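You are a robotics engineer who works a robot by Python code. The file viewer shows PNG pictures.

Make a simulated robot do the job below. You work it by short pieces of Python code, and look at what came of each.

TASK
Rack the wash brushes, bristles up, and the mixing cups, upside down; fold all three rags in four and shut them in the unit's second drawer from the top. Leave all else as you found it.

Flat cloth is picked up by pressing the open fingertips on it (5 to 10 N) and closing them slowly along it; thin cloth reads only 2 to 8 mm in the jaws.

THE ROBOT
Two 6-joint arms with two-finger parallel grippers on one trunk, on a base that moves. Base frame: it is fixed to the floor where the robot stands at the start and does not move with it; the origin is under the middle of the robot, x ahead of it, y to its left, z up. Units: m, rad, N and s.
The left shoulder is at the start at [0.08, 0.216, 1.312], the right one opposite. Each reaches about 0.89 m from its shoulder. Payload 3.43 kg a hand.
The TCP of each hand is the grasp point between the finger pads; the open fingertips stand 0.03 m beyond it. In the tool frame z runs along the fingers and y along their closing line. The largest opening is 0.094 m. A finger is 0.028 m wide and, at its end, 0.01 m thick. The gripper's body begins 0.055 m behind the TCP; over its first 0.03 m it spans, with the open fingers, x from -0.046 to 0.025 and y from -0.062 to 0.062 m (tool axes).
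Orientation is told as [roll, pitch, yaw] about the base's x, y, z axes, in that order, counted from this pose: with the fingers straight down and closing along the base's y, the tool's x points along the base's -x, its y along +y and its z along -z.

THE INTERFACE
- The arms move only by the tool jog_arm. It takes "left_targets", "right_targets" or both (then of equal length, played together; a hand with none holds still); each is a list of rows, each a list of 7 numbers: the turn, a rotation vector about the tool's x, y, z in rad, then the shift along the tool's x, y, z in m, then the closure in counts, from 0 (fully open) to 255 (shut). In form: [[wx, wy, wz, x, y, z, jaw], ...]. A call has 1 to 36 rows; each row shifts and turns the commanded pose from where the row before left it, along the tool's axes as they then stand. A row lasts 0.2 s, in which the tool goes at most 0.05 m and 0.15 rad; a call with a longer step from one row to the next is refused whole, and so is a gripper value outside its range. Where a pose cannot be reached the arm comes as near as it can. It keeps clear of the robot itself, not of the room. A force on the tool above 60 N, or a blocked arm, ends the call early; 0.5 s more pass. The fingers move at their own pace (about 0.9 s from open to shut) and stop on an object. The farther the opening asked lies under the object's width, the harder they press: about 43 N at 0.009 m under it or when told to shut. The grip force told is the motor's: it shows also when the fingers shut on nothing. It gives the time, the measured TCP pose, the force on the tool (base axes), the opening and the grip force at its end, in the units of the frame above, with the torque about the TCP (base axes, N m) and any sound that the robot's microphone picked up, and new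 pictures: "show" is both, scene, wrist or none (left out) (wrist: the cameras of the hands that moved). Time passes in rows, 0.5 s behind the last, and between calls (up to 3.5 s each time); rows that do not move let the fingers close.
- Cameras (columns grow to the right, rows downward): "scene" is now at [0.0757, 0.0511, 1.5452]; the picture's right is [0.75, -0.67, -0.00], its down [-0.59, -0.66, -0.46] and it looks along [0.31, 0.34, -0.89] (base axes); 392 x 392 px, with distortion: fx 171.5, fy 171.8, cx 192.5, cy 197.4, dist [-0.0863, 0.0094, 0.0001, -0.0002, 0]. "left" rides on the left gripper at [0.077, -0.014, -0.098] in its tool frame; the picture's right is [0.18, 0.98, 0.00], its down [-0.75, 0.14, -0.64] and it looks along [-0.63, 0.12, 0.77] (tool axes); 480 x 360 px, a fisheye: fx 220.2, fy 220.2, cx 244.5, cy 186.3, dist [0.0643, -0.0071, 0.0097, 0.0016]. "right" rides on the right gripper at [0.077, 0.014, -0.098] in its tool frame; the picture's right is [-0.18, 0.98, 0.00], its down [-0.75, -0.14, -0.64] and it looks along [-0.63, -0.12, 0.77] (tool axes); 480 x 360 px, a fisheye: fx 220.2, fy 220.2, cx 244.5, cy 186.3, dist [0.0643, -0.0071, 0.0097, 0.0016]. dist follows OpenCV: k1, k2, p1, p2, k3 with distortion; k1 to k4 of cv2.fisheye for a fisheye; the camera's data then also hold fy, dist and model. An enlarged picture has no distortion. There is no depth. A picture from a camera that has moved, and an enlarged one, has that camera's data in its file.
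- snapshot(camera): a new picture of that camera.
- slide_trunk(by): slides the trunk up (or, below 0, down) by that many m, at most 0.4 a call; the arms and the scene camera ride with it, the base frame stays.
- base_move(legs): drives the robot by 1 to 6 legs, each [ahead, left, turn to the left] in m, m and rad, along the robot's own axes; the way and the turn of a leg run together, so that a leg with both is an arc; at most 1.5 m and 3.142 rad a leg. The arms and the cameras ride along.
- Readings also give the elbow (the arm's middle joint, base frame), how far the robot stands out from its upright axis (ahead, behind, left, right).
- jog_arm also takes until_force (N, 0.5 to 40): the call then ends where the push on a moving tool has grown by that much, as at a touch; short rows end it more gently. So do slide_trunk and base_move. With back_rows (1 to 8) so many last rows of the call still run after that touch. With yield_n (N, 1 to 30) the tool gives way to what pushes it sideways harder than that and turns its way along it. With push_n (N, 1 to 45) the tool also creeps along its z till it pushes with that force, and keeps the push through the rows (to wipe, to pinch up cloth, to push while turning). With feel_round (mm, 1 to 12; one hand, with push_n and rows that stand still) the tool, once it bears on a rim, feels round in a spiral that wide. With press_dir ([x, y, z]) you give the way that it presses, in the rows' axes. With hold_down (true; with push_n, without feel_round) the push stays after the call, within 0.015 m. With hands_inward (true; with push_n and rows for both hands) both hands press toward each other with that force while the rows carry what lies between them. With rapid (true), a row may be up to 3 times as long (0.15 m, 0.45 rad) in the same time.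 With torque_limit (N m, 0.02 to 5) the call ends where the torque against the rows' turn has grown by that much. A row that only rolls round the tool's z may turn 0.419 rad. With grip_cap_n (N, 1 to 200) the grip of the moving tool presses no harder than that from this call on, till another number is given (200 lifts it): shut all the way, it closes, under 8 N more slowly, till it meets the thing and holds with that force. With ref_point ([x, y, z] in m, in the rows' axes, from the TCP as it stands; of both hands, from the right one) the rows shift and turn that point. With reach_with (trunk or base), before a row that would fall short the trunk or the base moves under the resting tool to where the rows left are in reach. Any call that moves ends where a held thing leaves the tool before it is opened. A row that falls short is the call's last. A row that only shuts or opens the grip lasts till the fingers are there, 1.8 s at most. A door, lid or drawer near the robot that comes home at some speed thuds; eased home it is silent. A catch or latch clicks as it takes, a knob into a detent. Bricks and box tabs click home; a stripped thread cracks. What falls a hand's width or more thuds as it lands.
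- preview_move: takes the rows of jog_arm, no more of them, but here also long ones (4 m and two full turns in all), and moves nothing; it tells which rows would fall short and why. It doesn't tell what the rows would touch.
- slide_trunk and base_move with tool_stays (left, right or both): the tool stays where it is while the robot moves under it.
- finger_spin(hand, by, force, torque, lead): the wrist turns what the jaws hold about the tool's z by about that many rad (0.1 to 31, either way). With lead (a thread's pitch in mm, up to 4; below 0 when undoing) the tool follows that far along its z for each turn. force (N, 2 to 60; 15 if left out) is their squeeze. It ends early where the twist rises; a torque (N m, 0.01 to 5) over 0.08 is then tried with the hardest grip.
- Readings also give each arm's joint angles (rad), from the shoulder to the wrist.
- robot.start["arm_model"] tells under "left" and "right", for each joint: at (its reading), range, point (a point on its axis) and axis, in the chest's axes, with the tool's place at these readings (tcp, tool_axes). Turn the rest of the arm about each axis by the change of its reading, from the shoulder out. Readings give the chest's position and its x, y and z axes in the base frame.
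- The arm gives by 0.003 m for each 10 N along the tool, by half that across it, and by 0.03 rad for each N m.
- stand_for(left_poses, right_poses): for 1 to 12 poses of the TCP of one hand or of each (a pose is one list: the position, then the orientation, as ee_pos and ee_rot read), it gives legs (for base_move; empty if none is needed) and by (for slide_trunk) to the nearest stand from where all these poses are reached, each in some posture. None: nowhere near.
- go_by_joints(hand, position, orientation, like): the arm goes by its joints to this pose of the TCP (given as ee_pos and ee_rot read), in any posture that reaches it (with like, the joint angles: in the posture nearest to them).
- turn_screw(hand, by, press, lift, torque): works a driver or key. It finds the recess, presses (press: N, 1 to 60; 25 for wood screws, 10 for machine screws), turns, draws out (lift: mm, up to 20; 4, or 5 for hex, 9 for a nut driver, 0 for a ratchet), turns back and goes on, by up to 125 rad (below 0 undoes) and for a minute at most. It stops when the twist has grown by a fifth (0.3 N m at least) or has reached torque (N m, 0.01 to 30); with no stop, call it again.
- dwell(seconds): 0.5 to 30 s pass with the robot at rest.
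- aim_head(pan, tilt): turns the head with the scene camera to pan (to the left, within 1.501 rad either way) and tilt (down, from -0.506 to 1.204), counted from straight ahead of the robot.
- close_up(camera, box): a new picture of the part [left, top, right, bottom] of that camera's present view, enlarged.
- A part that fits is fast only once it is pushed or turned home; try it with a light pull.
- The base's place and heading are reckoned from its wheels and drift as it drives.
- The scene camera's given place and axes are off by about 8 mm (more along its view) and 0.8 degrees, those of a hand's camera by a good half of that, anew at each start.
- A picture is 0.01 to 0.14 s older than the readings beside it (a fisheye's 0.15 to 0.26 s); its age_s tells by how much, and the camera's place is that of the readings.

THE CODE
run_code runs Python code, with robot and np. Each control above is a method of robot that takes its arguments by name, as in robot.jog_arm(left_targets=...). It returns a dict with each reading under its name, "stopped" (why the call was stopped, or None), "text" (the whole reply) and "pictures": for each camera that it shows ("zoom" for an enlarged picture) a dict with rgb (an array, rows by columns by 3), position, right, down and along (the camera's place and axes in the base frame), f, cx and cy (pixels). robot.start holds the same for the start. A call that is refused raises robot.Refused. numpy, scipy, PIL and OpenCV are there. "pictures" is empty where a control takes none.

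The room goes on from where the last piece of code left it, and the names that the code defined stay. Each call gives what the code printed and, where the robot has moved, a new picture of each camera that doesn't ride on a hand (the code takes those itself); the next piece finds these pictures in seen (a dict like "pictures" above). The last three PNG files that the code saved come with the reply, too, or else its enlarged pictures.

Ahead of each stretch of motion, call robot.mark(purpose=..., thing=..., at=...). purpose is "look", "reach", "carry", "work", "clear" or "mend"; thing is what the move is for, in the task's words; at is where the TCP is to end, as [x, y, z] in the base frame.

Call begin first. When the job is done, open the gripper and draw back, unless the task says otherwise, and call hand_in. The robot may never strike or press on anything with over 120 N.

Request:
begin()

```text
The code runs in /workdir/runs/start0.
t: 0.0
left_ee_pos: [0.3083, 0.3418, 0.8037]
left_ee_rot: [-0.001, 0.0, -0.002]
left_contact_force: [-0.9, 0.2, -1.8]
left_torque: [0.01, -0.01, 0.03]
left_width: 0.0941
left_gripper_force: 0.0
left_joint angles: [0.503, -0.248, 0.0, 2.114, 0.0, -1.866, -0.503]
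left_elbow: [0.033, 0.189, 0.9524]
right_ee_pos: [0.3886, 0.0231, 0.8415]
right_ee_rot: [0.0, 0.001, -0.001]
right_contact_force: [-1.0, -0.1, 0.0]
right_torque: [0.0, 0.03, 0.0]
right_width: 0.094
right_gripper_force: 0.1
right_joint angles: [-0.66, 0.131, 0.0, 1.843, 0.0, -1.974, 0.66]
right_elbow: [0.1461, -0.1654, 0.96]
trunk travel left (down, up): [-0.643, 0.197]
robot x, y, heading: [0.0004, -0.0026, 0.004]
stands out: [0.443, 0.332, 0.404, 0.314]
chest position: [0.0003, 0.0004, 1.3126]
chest axes: [[1.0, 0.0, -0.0001], [0.0, 1.0, -0.0001], [0.0001, 0.0001, 1.0]]
head pan, tilt: [0.841, 1.093]
at 0 s; pictures: scene
```

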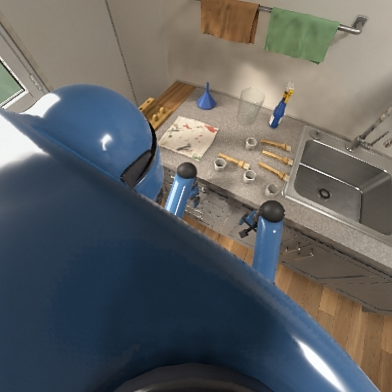

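```python
print(robot.start.keys())
for k,v in robot.start.items():
    if k not in ('pictures','text'): print(k, v)
p=robot.start['pictures']['scene']
print({k:v for k,v in p.items() if k!='rgb'})
r=robot.close_up(camera='scene', box=[130,0,392,262])
print(r['text'])
print({k:v for k,v in r['pictures']['zoom'].items() if k!='rgb'}, r['pictures']['zoom']['rgb'].shape)
```

```text
dict_keys(['stopped', 'text', 't', 'left_ee_pos', 'left_ee_rot', 'left_contact_force', 'left_torque', 'left_width', 'left_gripper_force', 'left_joint angles', 'left_elbow', 'right_ee_pos', 'right_ee_rot', 'right_contact_force', 'right_torque', 'right_width', 'right_gripper_force', 'right_joint angles', 'right_elbow', 'trunk travel left (down, up)', 'robot x, y, heading', 'stands out', 'chest position', 'chest axes', 'head pan, tilt', 'pictures', 'arm_model'])
stopped None
t 0.0
left_ee_pos [0.3083, 0.3418, 0.8037]
left_ee_rot [-0.001, 0.0, -0.002]
left_contact_force [-0.9, 0.2, -1.8]
left_torque [0.01, -0.01, 0.03]
left_width 0.0941
left_gripper_force 0.0
left_joint angles [0.503, -0.248, 0.0, 2.114, 0.0, -1.866, -0.503]
left_elbow [0.033, 0.189, 0.9524]
right_ee_pos [0.3886, 0.0231, 0.8415]
right_ee_rot [0.0, 0.001, -0.001]
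right_contact_force [-1.0, -0.1, 0.0]
right_torque [0.0, 0.03, 0.0]
right_width 0.094
right_gripper_force 0.1
right_joint angles [-0.66, 0.131, 0.0, 1.843, 0.0, -1.974, 0.66]
right_elbow [0.1461, -0.1654, 0.96]
trunk travel left (down, up) [-0.643, 0.197]
robot x, y, heading [0.0004, -0.0026, 0.004]
stands out [0.443, 0.332, 0.404, 0.314]
chest position [0.0003, 0.0004, 1.3126]
chest axes [[1.0, 0.0, -0.0001], [0.0, 1.0, -0.0001], [0.0001, 0.0001, 1.0]]
head pan, tilt [0.841, 1.093]
arm_model {'left': {'at': [0.50196, -0.24801, 0.0, 2.1129, 0.0, -1.86488, -0.50196], 'range': [[-1.8675, 1.8675], [-1.15192, 2.16421], [0.0, 0.0], [0.03491, 2.56563], [-2.86234, 2.86234], [-2.00713, 2.00713], [-3.00197, 3.00197]], 'point': [[0.0798, 0.2155, 0.1021], [0.0798, 0.2156, 0.0002], [0.0564, 0.2027, -0.1052], [0.0333, 0.19, -0.3602], [0.128, 0.242, -0.3662], [0.3091, 0.3414, -0.3035], [0.3091, 0.3414, -0.3735]], 'axis': [[-0.0001, -0.0001, 1.0], [0.4812, -0.8766, 0.0], [0.0, 0.0, 0.0], [0.4812, -0.8766, 0.0], [-0.8389, -0.4605, -0.29], [0.4812, -0.8766, 0.0], [-0.0001, -0.0001, 1.0]], 'slides': [False, False, False, False, False, False, False], 'tcp': [0.3092, 0.3414, -0.5085], 'tool_axes': [[-1.0, 0.0, -0.0001], [0.0, 1.0, 0.0001], [0.0001, 0.0001, -1.0]]}, 'right': {'at': [-0.65886, 0.13073, 0.0, 1.84289, 0.0, -1.97344, 0.65904], 'range': [[-1.8675, 1.8675], [-1.15192, 2.16421], [0.0, 0.0], [0.03491, 2.56563], [-2.86234, 2.86234], [-2.00713, 2.00713], [-3.00197, 3.00197]], 'point': [[0.0798, -0.2157, 0.1021], [0.0798, -0.2157, 0.0002], [0.091, -0.207, -0.1076], [0.1462, -0.1643, -0.3543], [0.2316, -0.0982, -0.3485], [0.3887, 0.0234, -0.2638], [0.3887, 0.0235, -0.3338]], 'axis': [[0.0001, 0.0001, -1.0], [0.6123, -0.7906, 0.0], [0.0, 0.0, 0.0], [0.6123, -0.7906, 0.0], [0.7273, 0.5633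, 0.3921], [0.6123, -0.7907, 0.0001], [0.0002, 0.0001, -1.0]], 'slides': [False, False, False, False, False, False, False], 'tcp': [0.3887, 0.0235, -0.4688], 'tool_axes': [[-1.0, 0.0001, -0.0002], [0.0001, 1.0, 0.0001], [0.0002, 0.0001, -1.0]]}}
{'position': array([0.0757, 0.0511, 1.5452]), 'right': array([ 7.457e-01, -6.663e-01, -1.000e-04]), 'down': array([-0.5918, -0.6623, -0.4595]), 'along': array([ 0.3061,  0.3427, -0.8882]), 'f': 171.5, 'cx': 192.5, 'cy': 197.4, 'fy': 171.8, 'dist': array([-0.0863,  0.0094,  0.0001, -0.0002,  0.    ]), 'model': 'radial', 'age_s': 0.044}
1.22 times; it has an f, cx and cy of its own
{'position': array([0.0757, 0.0511, 1.5452]), 'right': array([ 7.457e-01, -6.663e-01, -1.000e-04]), 'down': array([-0.5918, -0.6623, -0.4595]), 'along': array([ 0.3061,  0.3427, -0.8882]), 'f': 209.7, 'cx': 87.9, 'cy': 300.3, 'age_s': 0.044} (392, 392, 3)
at 0 s; pictures: 002_zoom.png
```

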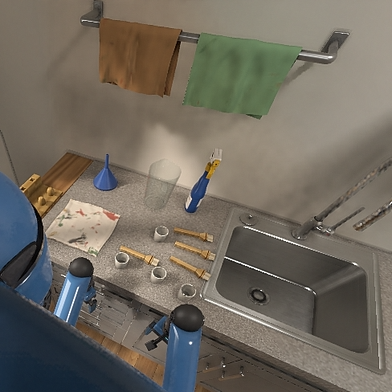

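```python
from PIL import Image
import cv2, os
def save(p,name,scale=1):
    im=Image.fromarray(p['rgb'] if isinstance(p,dict) else p)
    if scale!=1: im=im.resize((int(im.width*scale),int(im.height*scale)),Image.LANCZOS)
    im.save(name)
def zoom(cam,box,name=None,scale=2):
    r=robot.close_up(camera=cam,box=box)
    p=r['pictures']['zoom']
    if name: save(p,name,scale)
    return p
z1=zoom('scene',[190,120,310,240],'z1.png')
z2=zoom('scene',[130,70,250,190],'z2.png')
z3=zoom('scene',[170,170,330,330],'z3.png')
```

```text
at 0 s; pictures: z1.png, z2.png, z3.png
```

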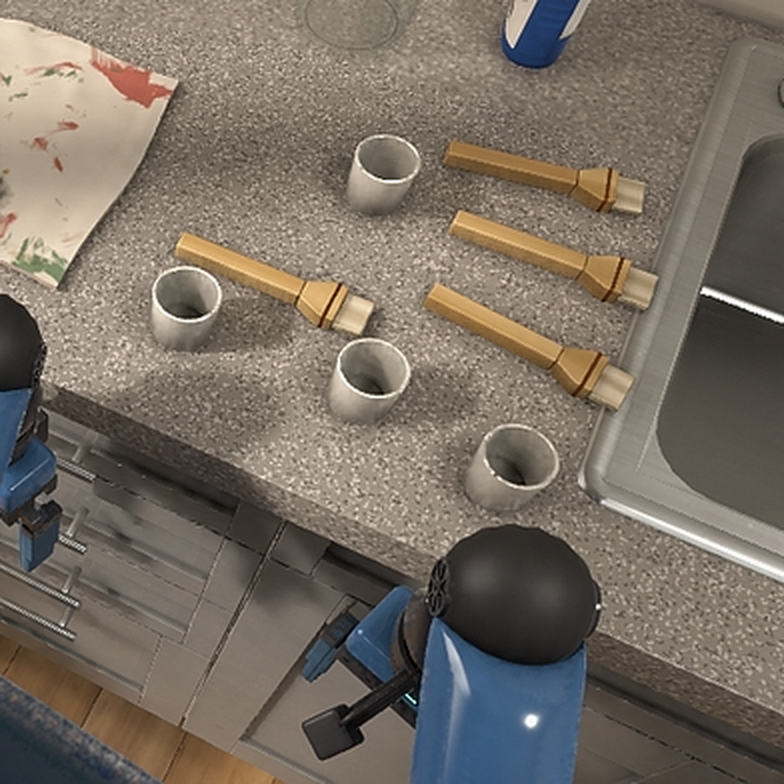

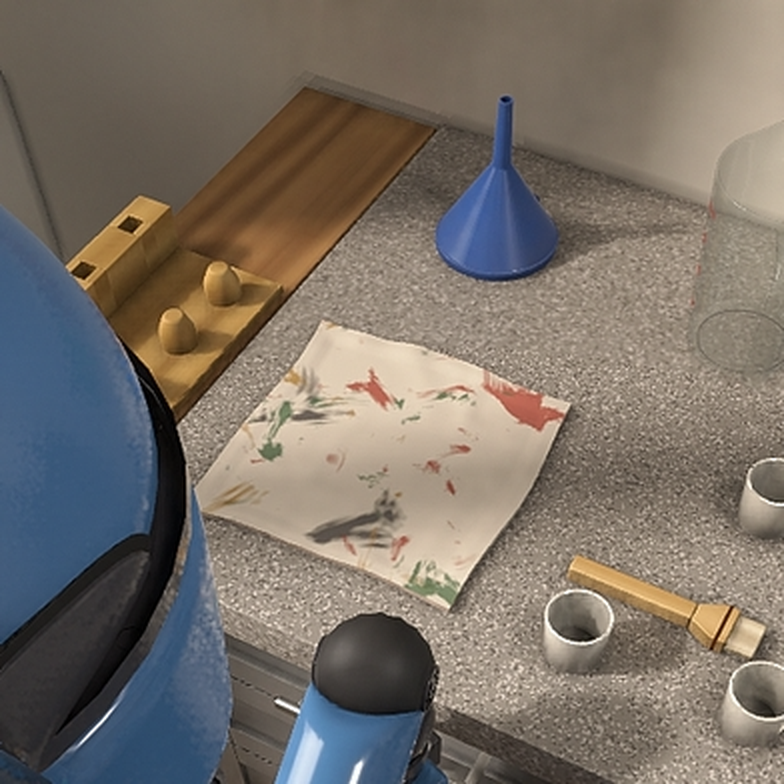

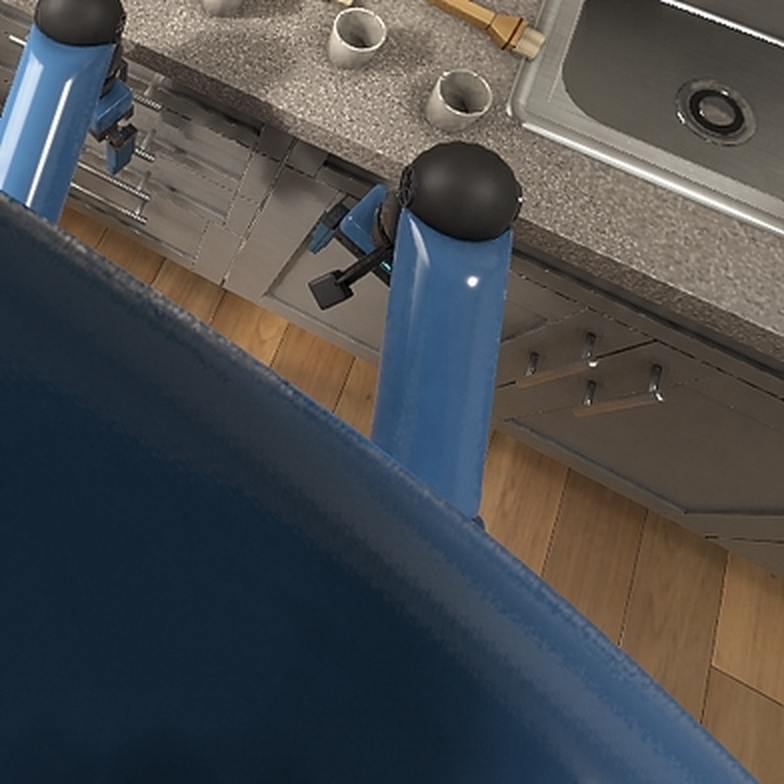

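```python
from scipy.spatial.transform import Rotation as Rot
np.set_printoptions(precision=4,suppress=True,linewidth=150)
def ray(p,u,v):
    f=p['f']; fy=p.get('fy',f)
    model=p.get('model',None)
    K=np.array([[f,0,p['cx']],[0,fy,p['cy']],[0,0,1.]])
    pt=np.array([[[u,v]]],dtype=float)
    if 'dist' not in p or p['dist'] is None:
        x=(u-p['cx'])/f; y=(v-p['cy'])/fy
    elif len(p['dist'])==4:
        x,y=cv2.fisheye.undistortPoints(pt,K,np.array(p['dist'],float))[0,0]
    else:
        x,y=cv2.undistortPointsIter(pt,K,np.array(p['dist'],float),None,None,(cv2.TERM_CRITERIA_COUNT|cv2.TERM_CRITERIA_EPS,100,1e-9))[0,0]
    d=x*np.array(p['right'])+y*np.array(p['down'])+np.array(p['along'])
    return np.array(p['position'],float),d/np.linalg.norm(d)
def onz(p,u,v,z):
    o,d=ray(p,u,v); return o+d*(z-o[2])/d[2]
def onplane(p,u,v,pt,n):
    o,d=ray(p,u,v); n=np.array(n,float); return o+d*np.dot(np.array(pt)-o,n)/np.dot(d,n)
def proj(p,P):
    P=np.atleast_2d(np.array(P,float))-p['position']
    c=np.stack([P@p['right'],P@p['down'],P@p['along']],1)
    f=p['f']; fy=p.get('fy',f)
    x=c[:,0]/c[:,2]; y=c[:,1]/c[:,2]
    if 'dist' in p and p['dist'] is not None:
        D=p['dist']
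        if len(D)==4:
            rr=np.hypot(c[:,0],c[:,1]); th=np.arctan2(rr,c[:,2])
            td=th*(1+D[0]*th**2+D[1]*th**4+D[2]*th**6+D[3]*th**8)
            x=c[:,0]/np.maximum(rr,1e-9)*td; y=c[:,1]/np.maximum(rr,1e-9)*td
        else:
            r2=x*x+y*y; k=1+D[0]*r2+D[1]*r2*r2+D[4]*r2**3
            x,y=x*k+2*D[2]*x*y+D[3]*(r2+2*x*x), y*k+D[2]*(r2+2*y*y)+2*D[3]*x*y
    return np.stack([x*f+p['cx'],y*fy+p['cy']],1)
def tri(obs):
    A=np.zeros((3,3)); b=np.zeros(3); R=[]
    for p,u,v in obs:
        o,d=ray(p,u,v); M=np.eye(3)-np.outer(d,d); A+=M; b+=M@o; R.append((o,M))
    X=np.linalg.solve(A,b)
    return X,[float(np.linalg.norm(M@(X-o))) for o,M in R]
def S(u,v,s=2): return ((u+0.5)/s-0.5,(v+0.5)/s-0.5)
def snap(cam,name=None,scale=1):
    r=robot.snapshot(camera=cam); p=r['pictures'][cam]
    if name: save(p,name,scale)
    return p
l0=snap('left','l.png',2); r0=snap('right','r.png',2)
s0=snap('scene','s.png',2)
for uv in [(50,405),(420,585)]:
    print(onz(z1,*S(*uv),0.9))
for uv in [(305,85),(440,125),(180,420),(285,290)]:
    print(onz(z2,*S(*uv),0.9))
```

```text
[0.3722 0.3463 0.9   ]
[0.4595 0.0779 0.9   ]
[0.8242 1.059  0.9   ]
[0.8832 0.9051 0.9   ]
[0.4167 0.7304 0.9   ]
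[0.5928 0.8049 0.9   ]
at 0 s; pictures: l.png, r.png, s.png
```

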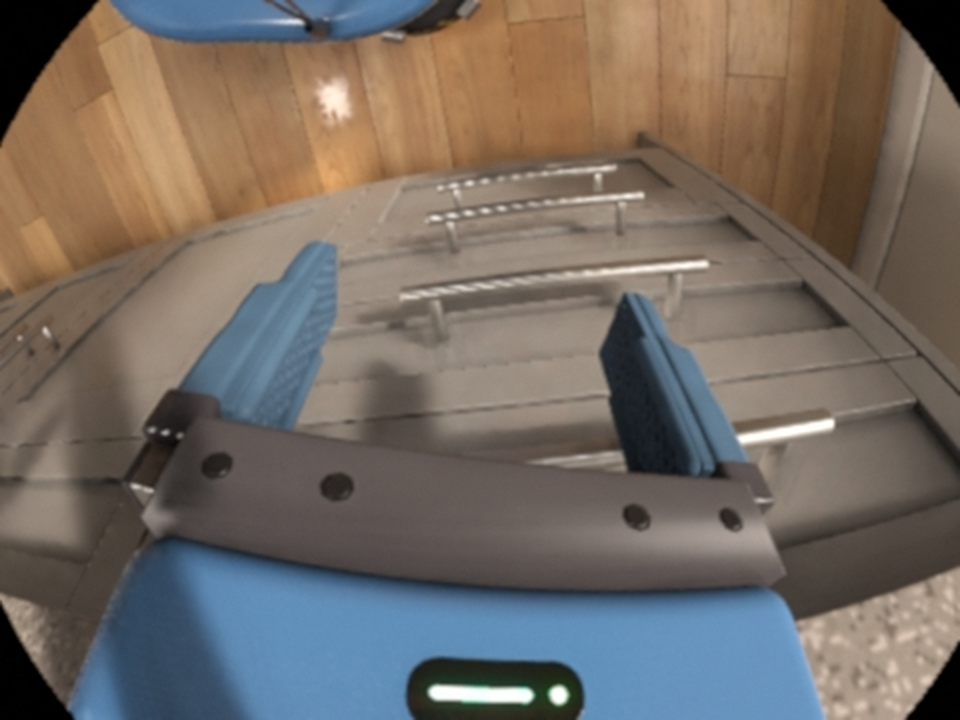

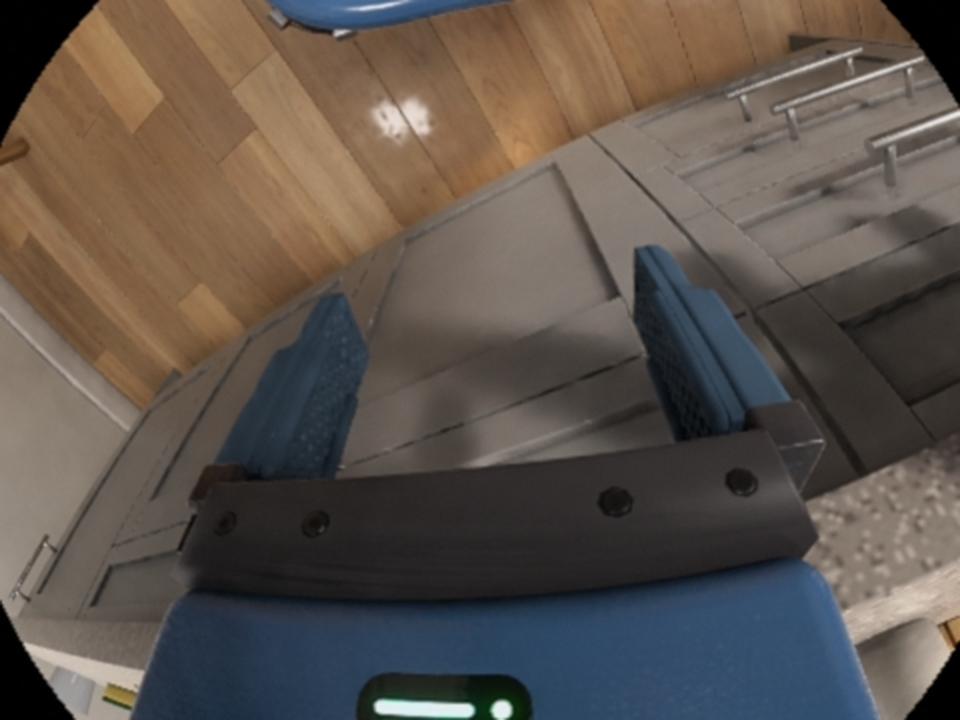

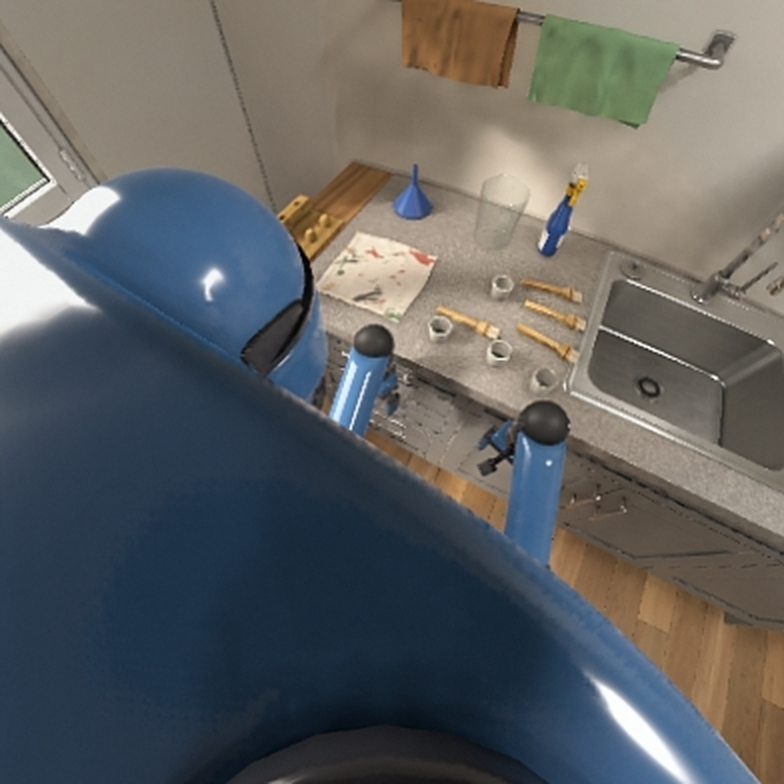

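```python
robot.mark(purpose='look',thing='rags, brushes, cups and rack',at=[0.3083,0.3418,0.8037])
r=robot.aim_head(pan=-0.6,tilt=0.6); sA=r['pictures']['scene']; save(sA,'a.png',2)
r=robot.aim_head(pan=0.6,tilt=0.6); sB=r['pictures']['scene']; save(sB,'b.png',2)
print(r['text'])
```

```text
t: 3.8
left_ee_pos: [0.3083, 0.3419, 0.8037]
left_ee_rot: [-0.001, 0.0, -0.002]
left_contact_force: [-0.1, 0.0, 0.5]
left_torque: [-0.02, 0.0, -0.02]
left_width: 0.0941
left_gripper_force: 0.3
left_joint angles: [0.503, -0.248, 0.0, 2.114, 0.0, -1.866, -0.503]
left_elbow: [0.033, 0.189, 0.9524]
right_ee_pos: [0.3886, 0.0231, 0.8415]
right_ee_rot: [0.0, 0.001, -0.001]
right_contact_force: [-0.4, -0.3, -0.5]
right_torque: [-0.01, -0.01, -0.01]
right_width: 0.094
right_gripper_force: 0.1
right_joint angles: [-0.66, 0.131, 0.0, 1.843, 0.0, -1.974, 0.66]
right_elbow: [0.1461, -0.1654, 0.96]
trunk travel left (down, up): [-0.643, 0.197]
robot x, y, heading: [0.0004, -0.0026, 0.004]
stands out: [0.443, 0.332, 0.404, 0.314]
chest position: [0.0003, 0.0004, 1.3126]
chest axes: [[1.0, 0.0, -0.0001], [0.0, 1.0, -0.0001], [0.0001, 0.0001, 1.0]]
head pan, tilt: [0.602, 0.6]
at 4 s; pictures: scene, a.png, b.png
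```

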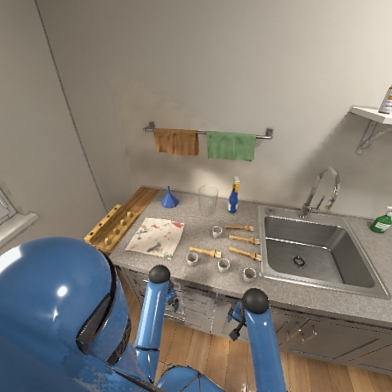

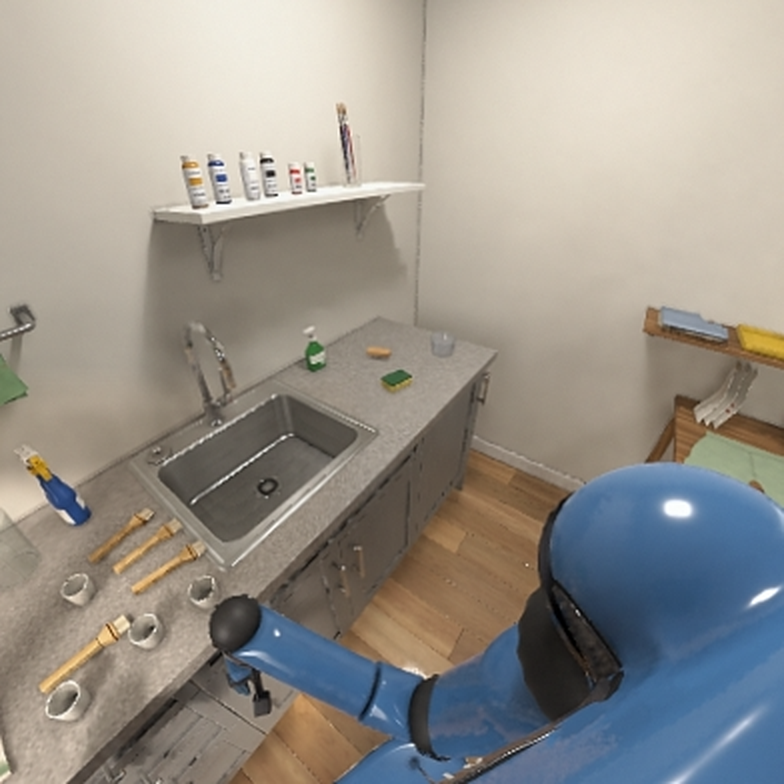

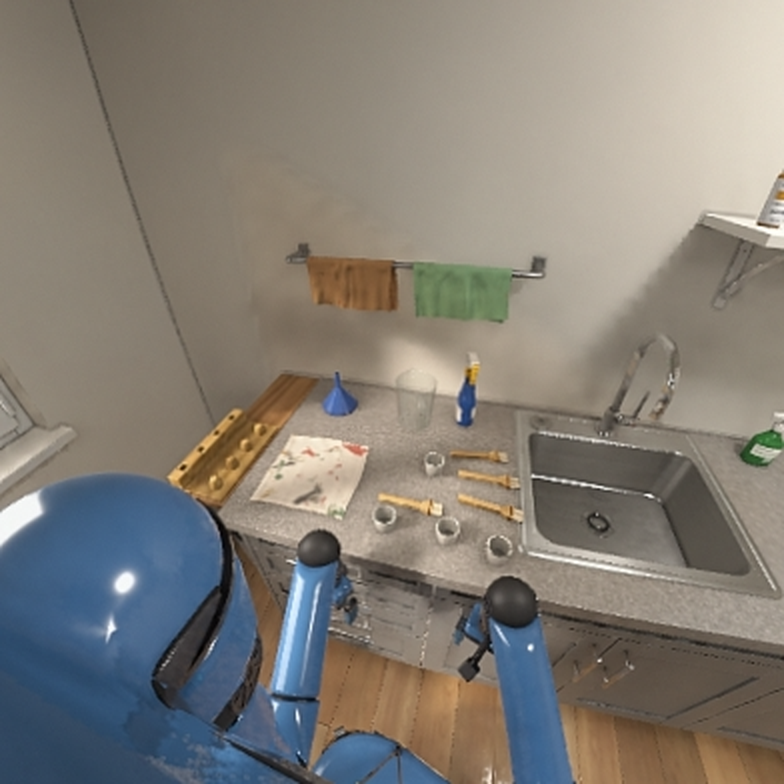

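```python
zb1=zoom('scene',[75,180,155,260],'z1.png')
zb2=zoom('scene',[135,90,285,200],'z2.png')
zb3=zoom('scene',[180,205,270,295],'z3.png')
```

```text
at 4 s; pictures: z1.png, z2.png, z3.png
```

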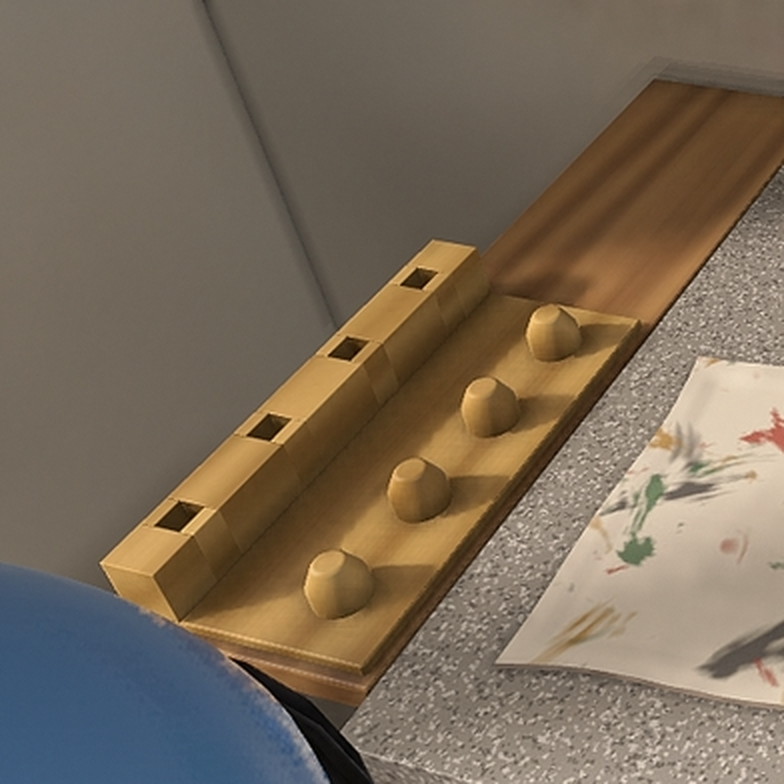

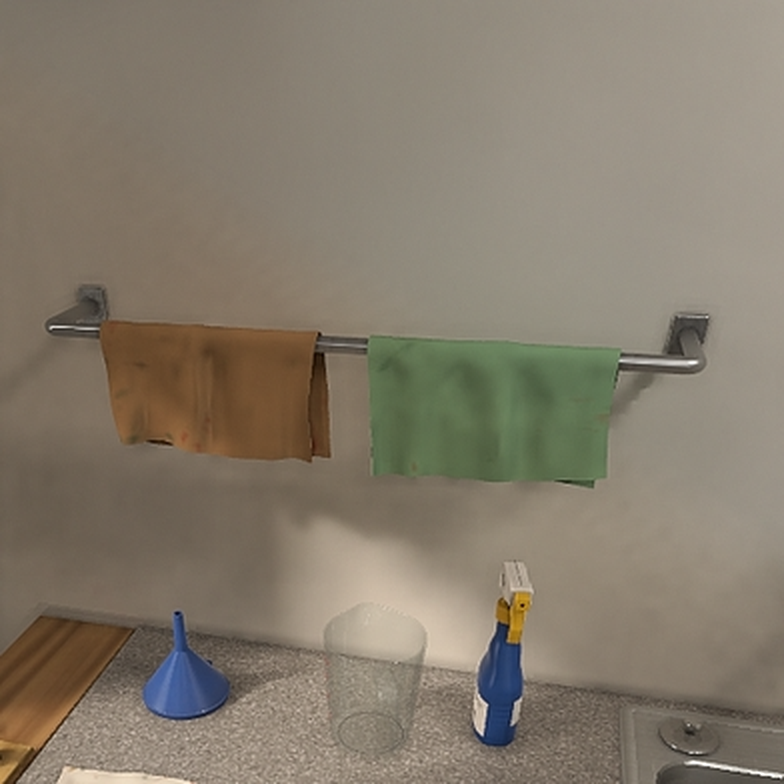

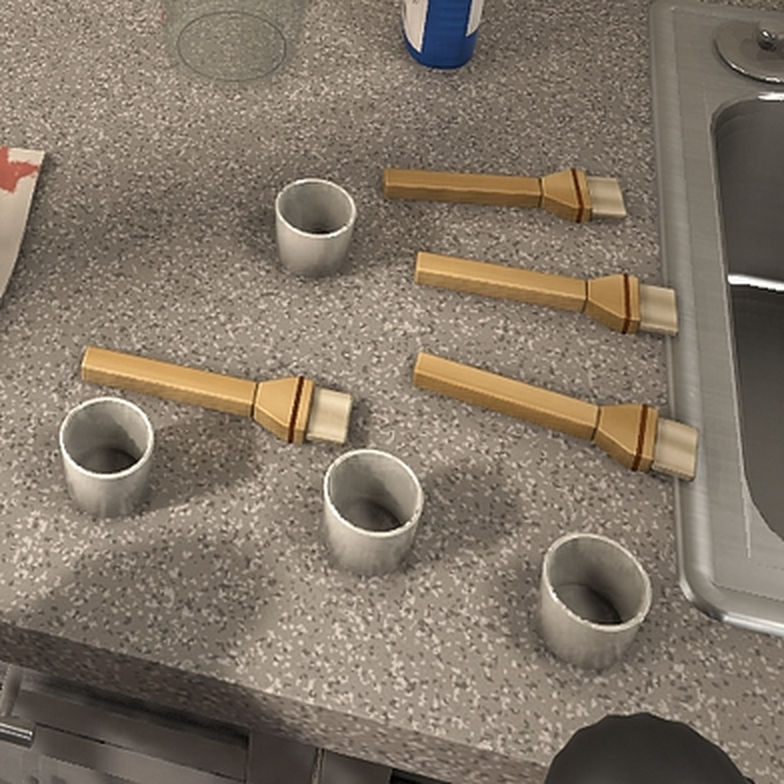

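```python
zr=zoom('right',[330,180,480,330],'z1.png')
zl=zoom('left',[180,50,480,350],'z2.png')
zb4=zoom('scene',[110,255,260,405],'z3.png')
print(zr['rgb'].shape, {k:v for k,v in zr.items() if k!='rgb'})
```

```text
Traceback (most recent call last):
  File "code6", line 3, in <module>
    zb4=zoom('scene',[110,255,260,405],'z3.png')
  File "code2", line 8, in zoom
    r=robot.close_up(camera=cam,box=box)
Refused: 405 is not a number from 0 to 392
at 4 s; pictures: z1.png, z2.png
```

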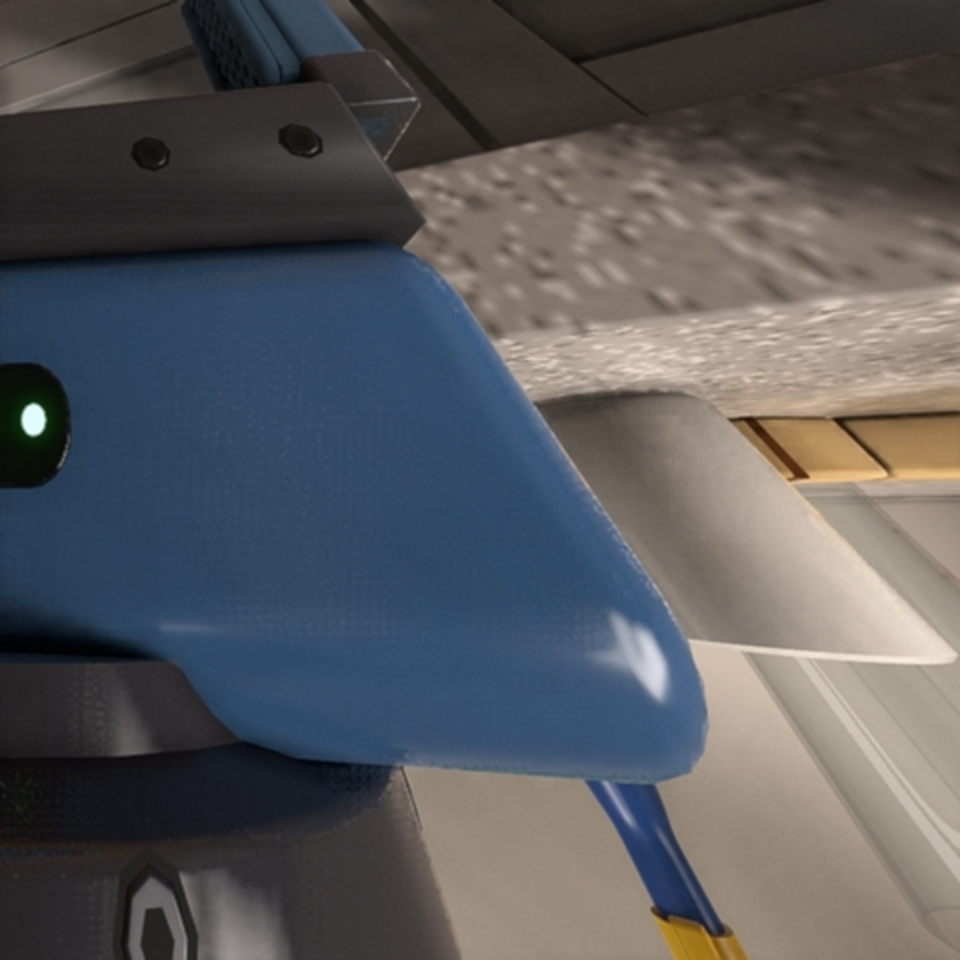

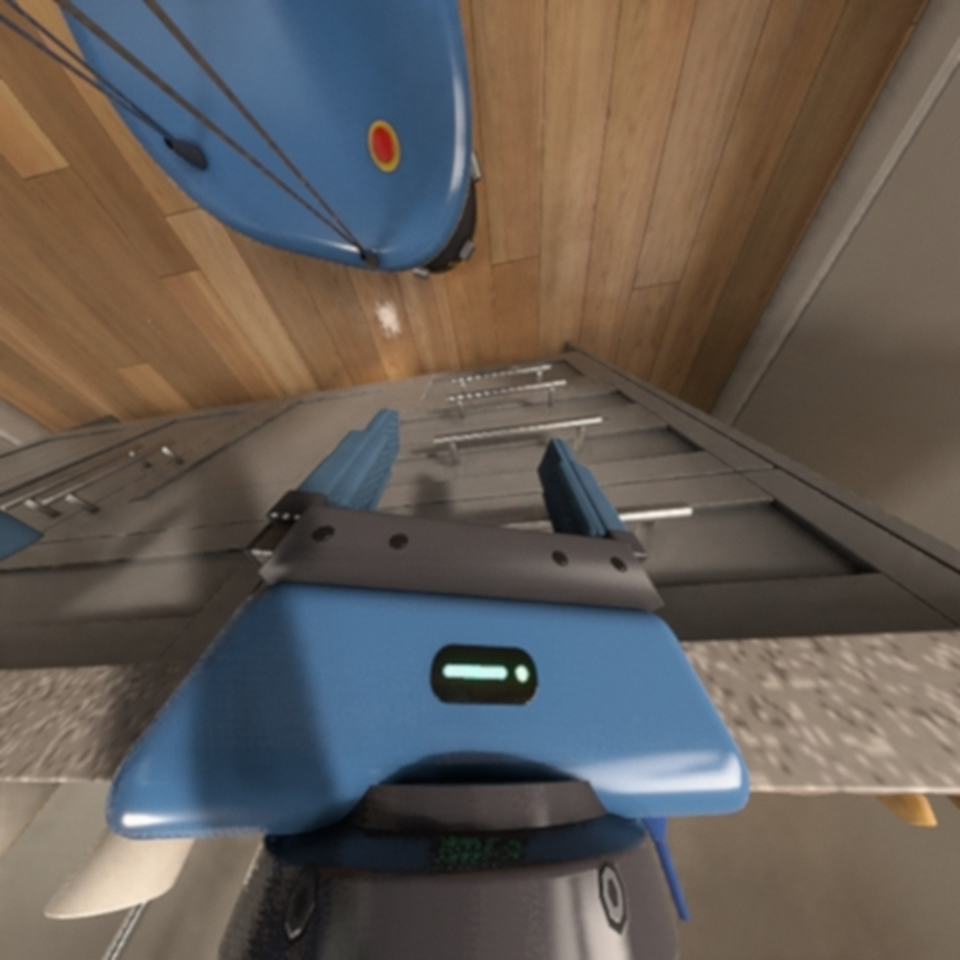

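```python
print(zl['position'],zr['position'])
for uv in [(750,793),(958,790),(2,781),(110,781)]:
    o,d=ray(zl,*S(*uv)); print(d)
from scipy.optimize import least_squares
obs=[(zl,S(*uv)) for uv in [(750,793),(958,790),(2,781),(110,781)]]+[(zr,S(*uv)) for uv in [(497,340),(958,284)]]+[(zb3,S(*uv)) for uv in [(2,620),(520,768)]]+[(z1,S(*uv)) for uv in [(50,383),(430,553)]]
def res(x):
    h,dist,z=x; n=np.array([np.cos(h),np.sin(h),0]); t=np.array([-np.sin(h),np.cos(h),0]); P=n*dist+[0,0,z]
    out=[]
    for p,uv in obs:
        o,d=ray(p,*uv); m=np.cross(d,t); m/=np.linalg.norm(m); out.append(np.dot(P-o,m))
    return out
s=least_squares(res,[0.3,0.46,0.9]); print(s.x,np.array(res(s.x)))
```

```text
[0.2318 0.3288 0.9005] [0.3105 0.0373 0.9391]
[0.6958 0.7157 0.0603]
[0.4676 0.8829 0.0431]
[ 0.7514 -0.659   0.0341]
[ 0.8285 -0.5586  0.0393]
[0.3339 0.4796 0.9092] [-0.0016 -0.0003 -0.0018 -0.0013  0.0028  0.0028 -0.0038 -0.0002  0.0027 -0.0002]
at 4 s; pictures: none, as the robot has not moved
```

```python
ZC=0.91
pts=[onz(sB,*S(*uv),ZC) for uv in [(222,517),(300,540),(420,573),(600,617),(780,648)]]
print(np.array(pts))
pts=[onz(sA,*S(*uv),ZC) for uv in [(70,765),(275,592),(400,455),(497,352)]]
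print(np.array(pts))
pts=[onz(sB,*S(*uv),ZC) for uv in [(320,378),(500,408),(740,438)]]
print(np.array(pts))
H=0.325
def C(P,H=None):
    H=globals()['H'] if H is None else H
    P=np.array(P,float); c,s=np.cos(H),np.sin(H)
    return P@np.array([[c,-s,0],[s,c,0],[0,0,1]])
print('cups rims', [C(onz(zb3,*S(*uv),ZC+0.055)) for uv in [(107,437),(373,491),(596,580),(316,208)]])
print('cups bases', [C(onz(zb3,*S(*uv),ZC)) for uv in [(108,517),(371,574),(585,669),(316,276)]])
print('brush', [C(onz(zb3,*S(*uv),ZC+0.01)) for uv in [(85,364),(350,419),(418,369),(696,452),(418,267),(677,312),(386,182),(625,198)]])
print('rag',[C(onz(sB,*S(*uv),ZC)) for uv in [(290,435),(369,447),(345,517),(251,500)]])
print('rack base',[C(onz(zb1,*S(*uv),ZC+0.012)) for uv in [(362,667),(641,320),(181,622),(490,290)]])
print('board',[C(onz(zb1,*S(*uv),ZC)) for uv in [(370,688),(655,80),(343,735)]])
print('holes',[C(onz(zb1,*S(*uv),ZC+0.06)) for uv in [(178,515),(267,427),(348,348),(419,278)]])
print('pegs',[C(onz(zb1,*S(*uv),ZC+0.05)) for uv in [(328,563),(409,470),(481,388),(546,313)]])
```

```text
[[ 0.2909  0.6448  0.91  ]
 [ 0.357   0.4515  0.91  ]
 [ 0.4419  0.1983  0.91  ]
 [ 0.5483 -0.1304  0.91  ]
 [ 0.6603 -0.4426  0.91  ]]
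[[ 0.4004  0.3024  0.91  ]
 [ 0.4893 -0.0545  0.91  ]
 [ 0.6588 -0.4796  0.91  ]
 [ 0.9242 -1.1976  0.91  ]]
[[ 0.8793  0.8832  0.91  ]
 [ 1.079   0.2558  0.91  ]
 [ 1.3711 -0.4665  0.91  ]]
cups rims [array([0.5593, 0.1421, 0.965 ]), array([0.5652, 0.0073, 0.965 ]), array([ 0.5466, -0.0986,  0.965 ]), array([0.7498, 0.0648, 0.965 ])]
cups bases [array([0.5507, 0.1391, 0.91  ]), array([0.5563, 0.0015, 0.91  ]), array([ 0.5354, -0.1038,  0.91  ]), array([0.7468, 0.0598, 0.91  ])]
brush [array([0.6349, 0.1769, 0.92  ]), array([0.6391, 0.0246, 0.92  ]), array([ 0.6838, -0.0083,  0.92  ]), array([ 0.6691, -0.1591,  0.92  ]), array([ 0.7621, -0.0006,  0.92  ]), array([ 0.7685, -0.1535,  0.92  ]), array([0.8316, 0.0273, 0.92  ]), array([ 0.8594, -0.1249,  0.92  ])]
rag [array([0.7907, 0.5052, 0.91  ]), array([0.8072, 0.2606, 0.91  ]), array([0.5668, 0.2408, 0.91  ]), array([0.5457, 0.4801, 0.91  ])]
rack base [array([0.5141, 0.5392, 0.922 ]), array([0.8029, 0.5458, 0.922 ]), array([0.5125, 0.6512, 0.922 ]), array([0.8032, 0.6616, 0.922 ])]
board [array([0.5111, 0.5359, 0.91  ]), array([1.1002, 0.7085, 0.91  ]), array([0.4832, 0.5303, 0.91  ])]
holes [array([0.5424, 0.6606, 0.97  ]), array([0.6114, 0.6627, 0.97  ]), array([0.6819, 0.6642, 0.97  ]), array([0.7523, 0.6661, 0.97  ])]
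pegs [array([0.5429, 0.5701, 0.96  ]), array([0.6122, 0.5724, 0.96  ]), array([0.6819, 0.5743, 0.96  ]), array([0.7537, 0.5769, 0.96  ])]
at 4 s; pictures: none, as the robot has not moved
```

```python
for z in (0.05,0.15,0.25):
    print(z,[onz(zl,*S(*uv),z) for uv in [(400,271),(300,255),(220,215),(150,145),(470,200),(470,100),(425,275)]])
# handles
for a,b in [((438,189),(727,97)),((617,169),(862,51)),((427,219),(773,109)),((643,196),(922,61)),((400,297),(868,146))]:
    X,e=tri([(l0,*S(*a)),(r0,*S(*b))]); print(C(X),e)
n=np.array([np.cos(H),np.sin(H),0])
print('mounts',[C(onplane(zb2,*S(*uv),n*1.11,n)) for uv in [(92,302),(691,332)]])
for xr in (1.01,1.03,1.05):
  print('rail',xr,[C(onplane(zb2,*S(*uv),n*xr,n)) for uv in [(50,328),(700,366),(101,322),(320,332),(369,337),(620,349),(122,443),(310,461),(373,475),(607,478)]])
print('hole',[C(onz(zb1,*S(*uv),ZC+0.06)) for uv in [(177,500),(203,505),(181,531),(154,524)]])
print('block',[C(onz(zb1,*S(*uv),ZC+0.06)) for uv in [(101,565),(152,574),(477,247),(432,240)]])
print('objs',[C(onz(zb2,*S(*uv),ZC)) for uv in [(186,695),(370,732),(496,735)]])
```

```text
0.05 [array([0.2255, 0.1009, 0.05  ]), array([ 0.2431, -0.1624,  0.05  ]), array([ 0.204 , -0.3355,  0.05  ]), array([ 0.1195, -0.4318,  0.05  ]), array([0.0651, 0.2725, 0.05  ]), array([-0.0638,  0.252 ,  0.05  ]), array([0.221 , 0.1695, 0.05  ])]
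0.15 [array([0.2263, 0.1277, 0.15  ]), array([ 0.2418, -0.1046,  0.15  ]), array([ 0.2073, -0.2574,  0.15  ]), array([ 0.1327, -0.3424,  0.15  ]), array([0.0847, 0.2791, 0.15  ]), array([-0.0291,  0.261 ,  0.15  ]), array([0.2222, 0.1882, 0.15  ])]
0.25 [array([0.227 , 0.1545, 0.25  ]), array([ 0.2405, -0.0469,  0.25  ]), array([ 0.2106, -0.1793,  0.25  ]), array([ 0.1459, -0.2529,  0.25  ]), array([0.1043, 0.2857, 0.25  ]), array([0.0057, 0.27  , 0.25  ]), array([0.2235, 0.2069, 0.25  ])]
[0.4543 0.163  0.4234] [0.0016516032730464036, 0.0016516032730462377]
[0.4547 0.3571 0.4302] [0.0034550090269243995, 0.0034550090269244013]
[0.4533 0.1634 0.5227] [0.0015472408706238712, 0.001547240870623757]
[0.4556 0.3563 0.5264] [0.004069063618443892, 0.0040690636184439926]
[0.4557 0.162  0.6592] [0.001691899425609332, 0.0016918994256093832]
mounts [array([1.11  , 0.5563, 1.372 ]), array([ 1.11  , -0.1226,  1.3795])]
rail 1.01 [array([1.01  , 0.5584, 1.3634]), array([ 1.01  , -0.1237,  1.371 ]), array([1.01  , 0.4938, 1.3736]), array([1.01  , 0.2449, 1.3785]), array([1.01  , 0.1933, 1.3769]), array([ 1.01  , -0.0499,  1.3814]), array([1.01  , 0.486 , 1.2377]), array([1.01  , 0.2544, 1.2394]), array([1.01  , 0.1816, 1.2307]), array([ 1.01  , -0.0632,  1.2539])]
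rail 1.03 [array([1.03  , 0.5706, 1.3583]), array([ 1.03  , -0.1268,  1.3661]), array([1.03  , 0.5046, 1.3688]), array([1.03  , 0.25  , 1.3738]), array([1.03  , 0.1972, 1.3721]), array([ 1.03  , -0.0514,  1.3768]), array([1.03  , 0.4965, 1.2298]), array([1.03  , 0.2597, 1.2316]), array([1.03  , 0.1853, 1.2227]), array([ 1.03  , -0.065 ,  1.2464])]
rail 1.05 [array([1.05  , 0.5828, 1.3533]), array([ 1.05  , -0.13  ,  1.3612]), array([1.05  , 0.5153, 1.364 ]), array([1.05  , 0.2551, 1.3691]), array([1.05  , 0.2012, 1.3674]), array([ 1.05  , -0.0529,  1.3721]), array([1.05  , 0.5071, 1.222 ]), array([1.05  , 0.265 , 1.2237]), array([1.05  , 0.189 , 1.2147]), array([ 1.05  , -0.0668,  1.2389])]
hole [array([0.5512, 0.6693, 0.97  ]), array([0.552 , 0.6531, 0.97  ]), array([0.5335, 0.6505, 0.97  ]), array([0.5337, 0.6679, 0.97  ])]
block [array([0.5032, 0.6725, 0.97  ]), array([0.5054, 0.6427, 0.97  ]), array([0.7909, 0.6503, 0.97  ]), array([0.7895, 0.6836, 0.97  ])]
objs [array([0.9685, 0.4137, 0.91  ]), array([0.9582, 0.1584, 0.91  ]), array([0.9958, 0.0036, 0.91  ])]
at 4 s; pictures: none, as the robot has not moved
```

```python
AM=robot.start['arm_model']
R0=np.diag([-1.,1,-1])
def rpy2R(e): return Rot.from_euler('xyz',e).as_matrix()@R0
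def R2rpy(R): return Rot.from_matrix(R@R0.T).as_euler('xyz')
def Rz(a): return Rot.from_rotvec([0,0,a]).as_matrix()
def Ry(a): return Rot.from_rotvec([0,a,0]).as_matrix()
def Rx(a): return Rot.from_rotvec([a,0,0]).as_matrix()
def unit(v): v=np.array(v,float); return v/np.linalg.norm(v)
def rv(ax,a):
    K=np.array([[0,-ax[2],ax[1]],[ax[2],0,-ax[0]],[-ax[1],ax[0],0]]); return np.eye(3)+np.sin(a)*K+(1-np.cos(a))*K@K
MOD={}
for h in ('left','right'):
    m=AM[h]; MOD[h]=dict(at=np.array(m['at']),rng=np.array(m['range']),pt=np.array(m['point']),ax=[unit(a) if np.linalg.norm(a)>0 else None for a in m['axis']],tcp=np.array(m['tcp']),R=np.array(m['tool_axes']).T)
def fk(h,q,full=False):
    m=MOD[h]; R=np.eye(3); t=np.zeros(3); P=[];A=[]
    for i in range(7):
        if m['ax'][i] is None: P.append(R@m['pt'][i]+t); A.append(np.zeros(3)); continue
        P.append(R@m['pt'][i]+t); A.append(R@m['ax'][i])
        Ri=rv(m['ax'][i],q[i]-m['at'][i]); t=R@(m['pt'][i]-Ri@m['pt'][i])+t; R=R@Ri
    p=R@m['tcp']+t; Rt=R@m['R']
    return (p,Rt,np.array(P),np.array(A)) if full else (p,Rt)
def ik(h,p,R,q0,it=60):
    q=np.array(q0,float).copy(); m=MOD[h]
    for k in range(it):
        pp,RR,P,A=fk(h,q,True)
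        e=np.r_[p-pp,0.3*Rot.from_matrix(R@RR.T).as_rotvec()]
        if np.linalg.norm(e)<1e-4: break
        J=np.vstack([np.cross(A,pp-P).T,0.3*A.T])
        dq=J.T@np.linalg.solve(J@J.T+1e-4*np.eye(6),e)
        mx=np.abs(dq).max()
        if mx>0.3: dq*=0.3/mx
        q=np.clip(q+dq,m['rng'][:,0],m['rng'][:,1])
    pp,RR=fk(h,q)
    return q,np.linalg.norm(np.r_[p-pp,0.3*Rot.from_matrix(R@RR.T).as_rotvec()])
def margin(h,q):
    r=MOD[h]['rng']; d=np.minimum(q-r[:,0],r[:,1]-q); d[2]=9; return d.min(),int(d.argmin())
ST={}
def upd(r):
    for k,v in r.items():
        if k not in('pictures','text'): ST[k]=v
    return r
upd(r)
def pose(h): return np.array(ST[h+'_ee_pos']),rpy2R(ST[h+'_ee_rot'])
def chest(): return np.array(ST['chest position']),np.array(ST['chest axes']).T
for h in ('left','right'):
    p,R=fk(h,ST[h+'_joint angles']); c,Rc=chest(); print(c+Rc@p,pose(h)[0])
    m=MOD[h]; print(np.linalg.norm(m['pt'][3]-m['pt'][1]),np.linalg.norm(m['pt'][5]-m['pt'][3]))
# test of row semantics (nothing moves)
pv=robot.preview_move(left_targets=[[0,0,0,0,0,-0.1,0],[0,0.5,0,-0.1,0,0,0]])
print(pv)
```

```text
[0.3093 0.342  0.8044] [0.3083 0.3419 0.8037]
0.3642880316452903 0.31969124166920804
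[0.3887 0.0242 0.8439] [0.3886 0.0231 0.8415]
0.36430916815254594 0.31973080865002673
{'stopped': None, 'text': 'left hand would fall short: row 1, 2 (row 1: joint 5 at its end (1 is at the shoulder); short by 0.056 m and 0.0 rad; no clear posture reaches the last pose from here; it does with the base -0.071 m ahead and 0.071 to the left and the trunk moved by 0.15; with reach_with the robot looks for a place from which the rows are in reach)', 'left hand would fall short': 'row 1, 2 (row 1: joint 5 at its end (1 is at the shoulder); short by 0.056 m and 0.0 rad; no clear posture reaches the last pose from here; it does with the base -0.071 m ahead and 0.071 to the left and the trunk moved by 0.15; with reach_with the robot looks for a place from which the rows are in reach)', 'pictures': {}}
at 4 s; pictures: scene
```

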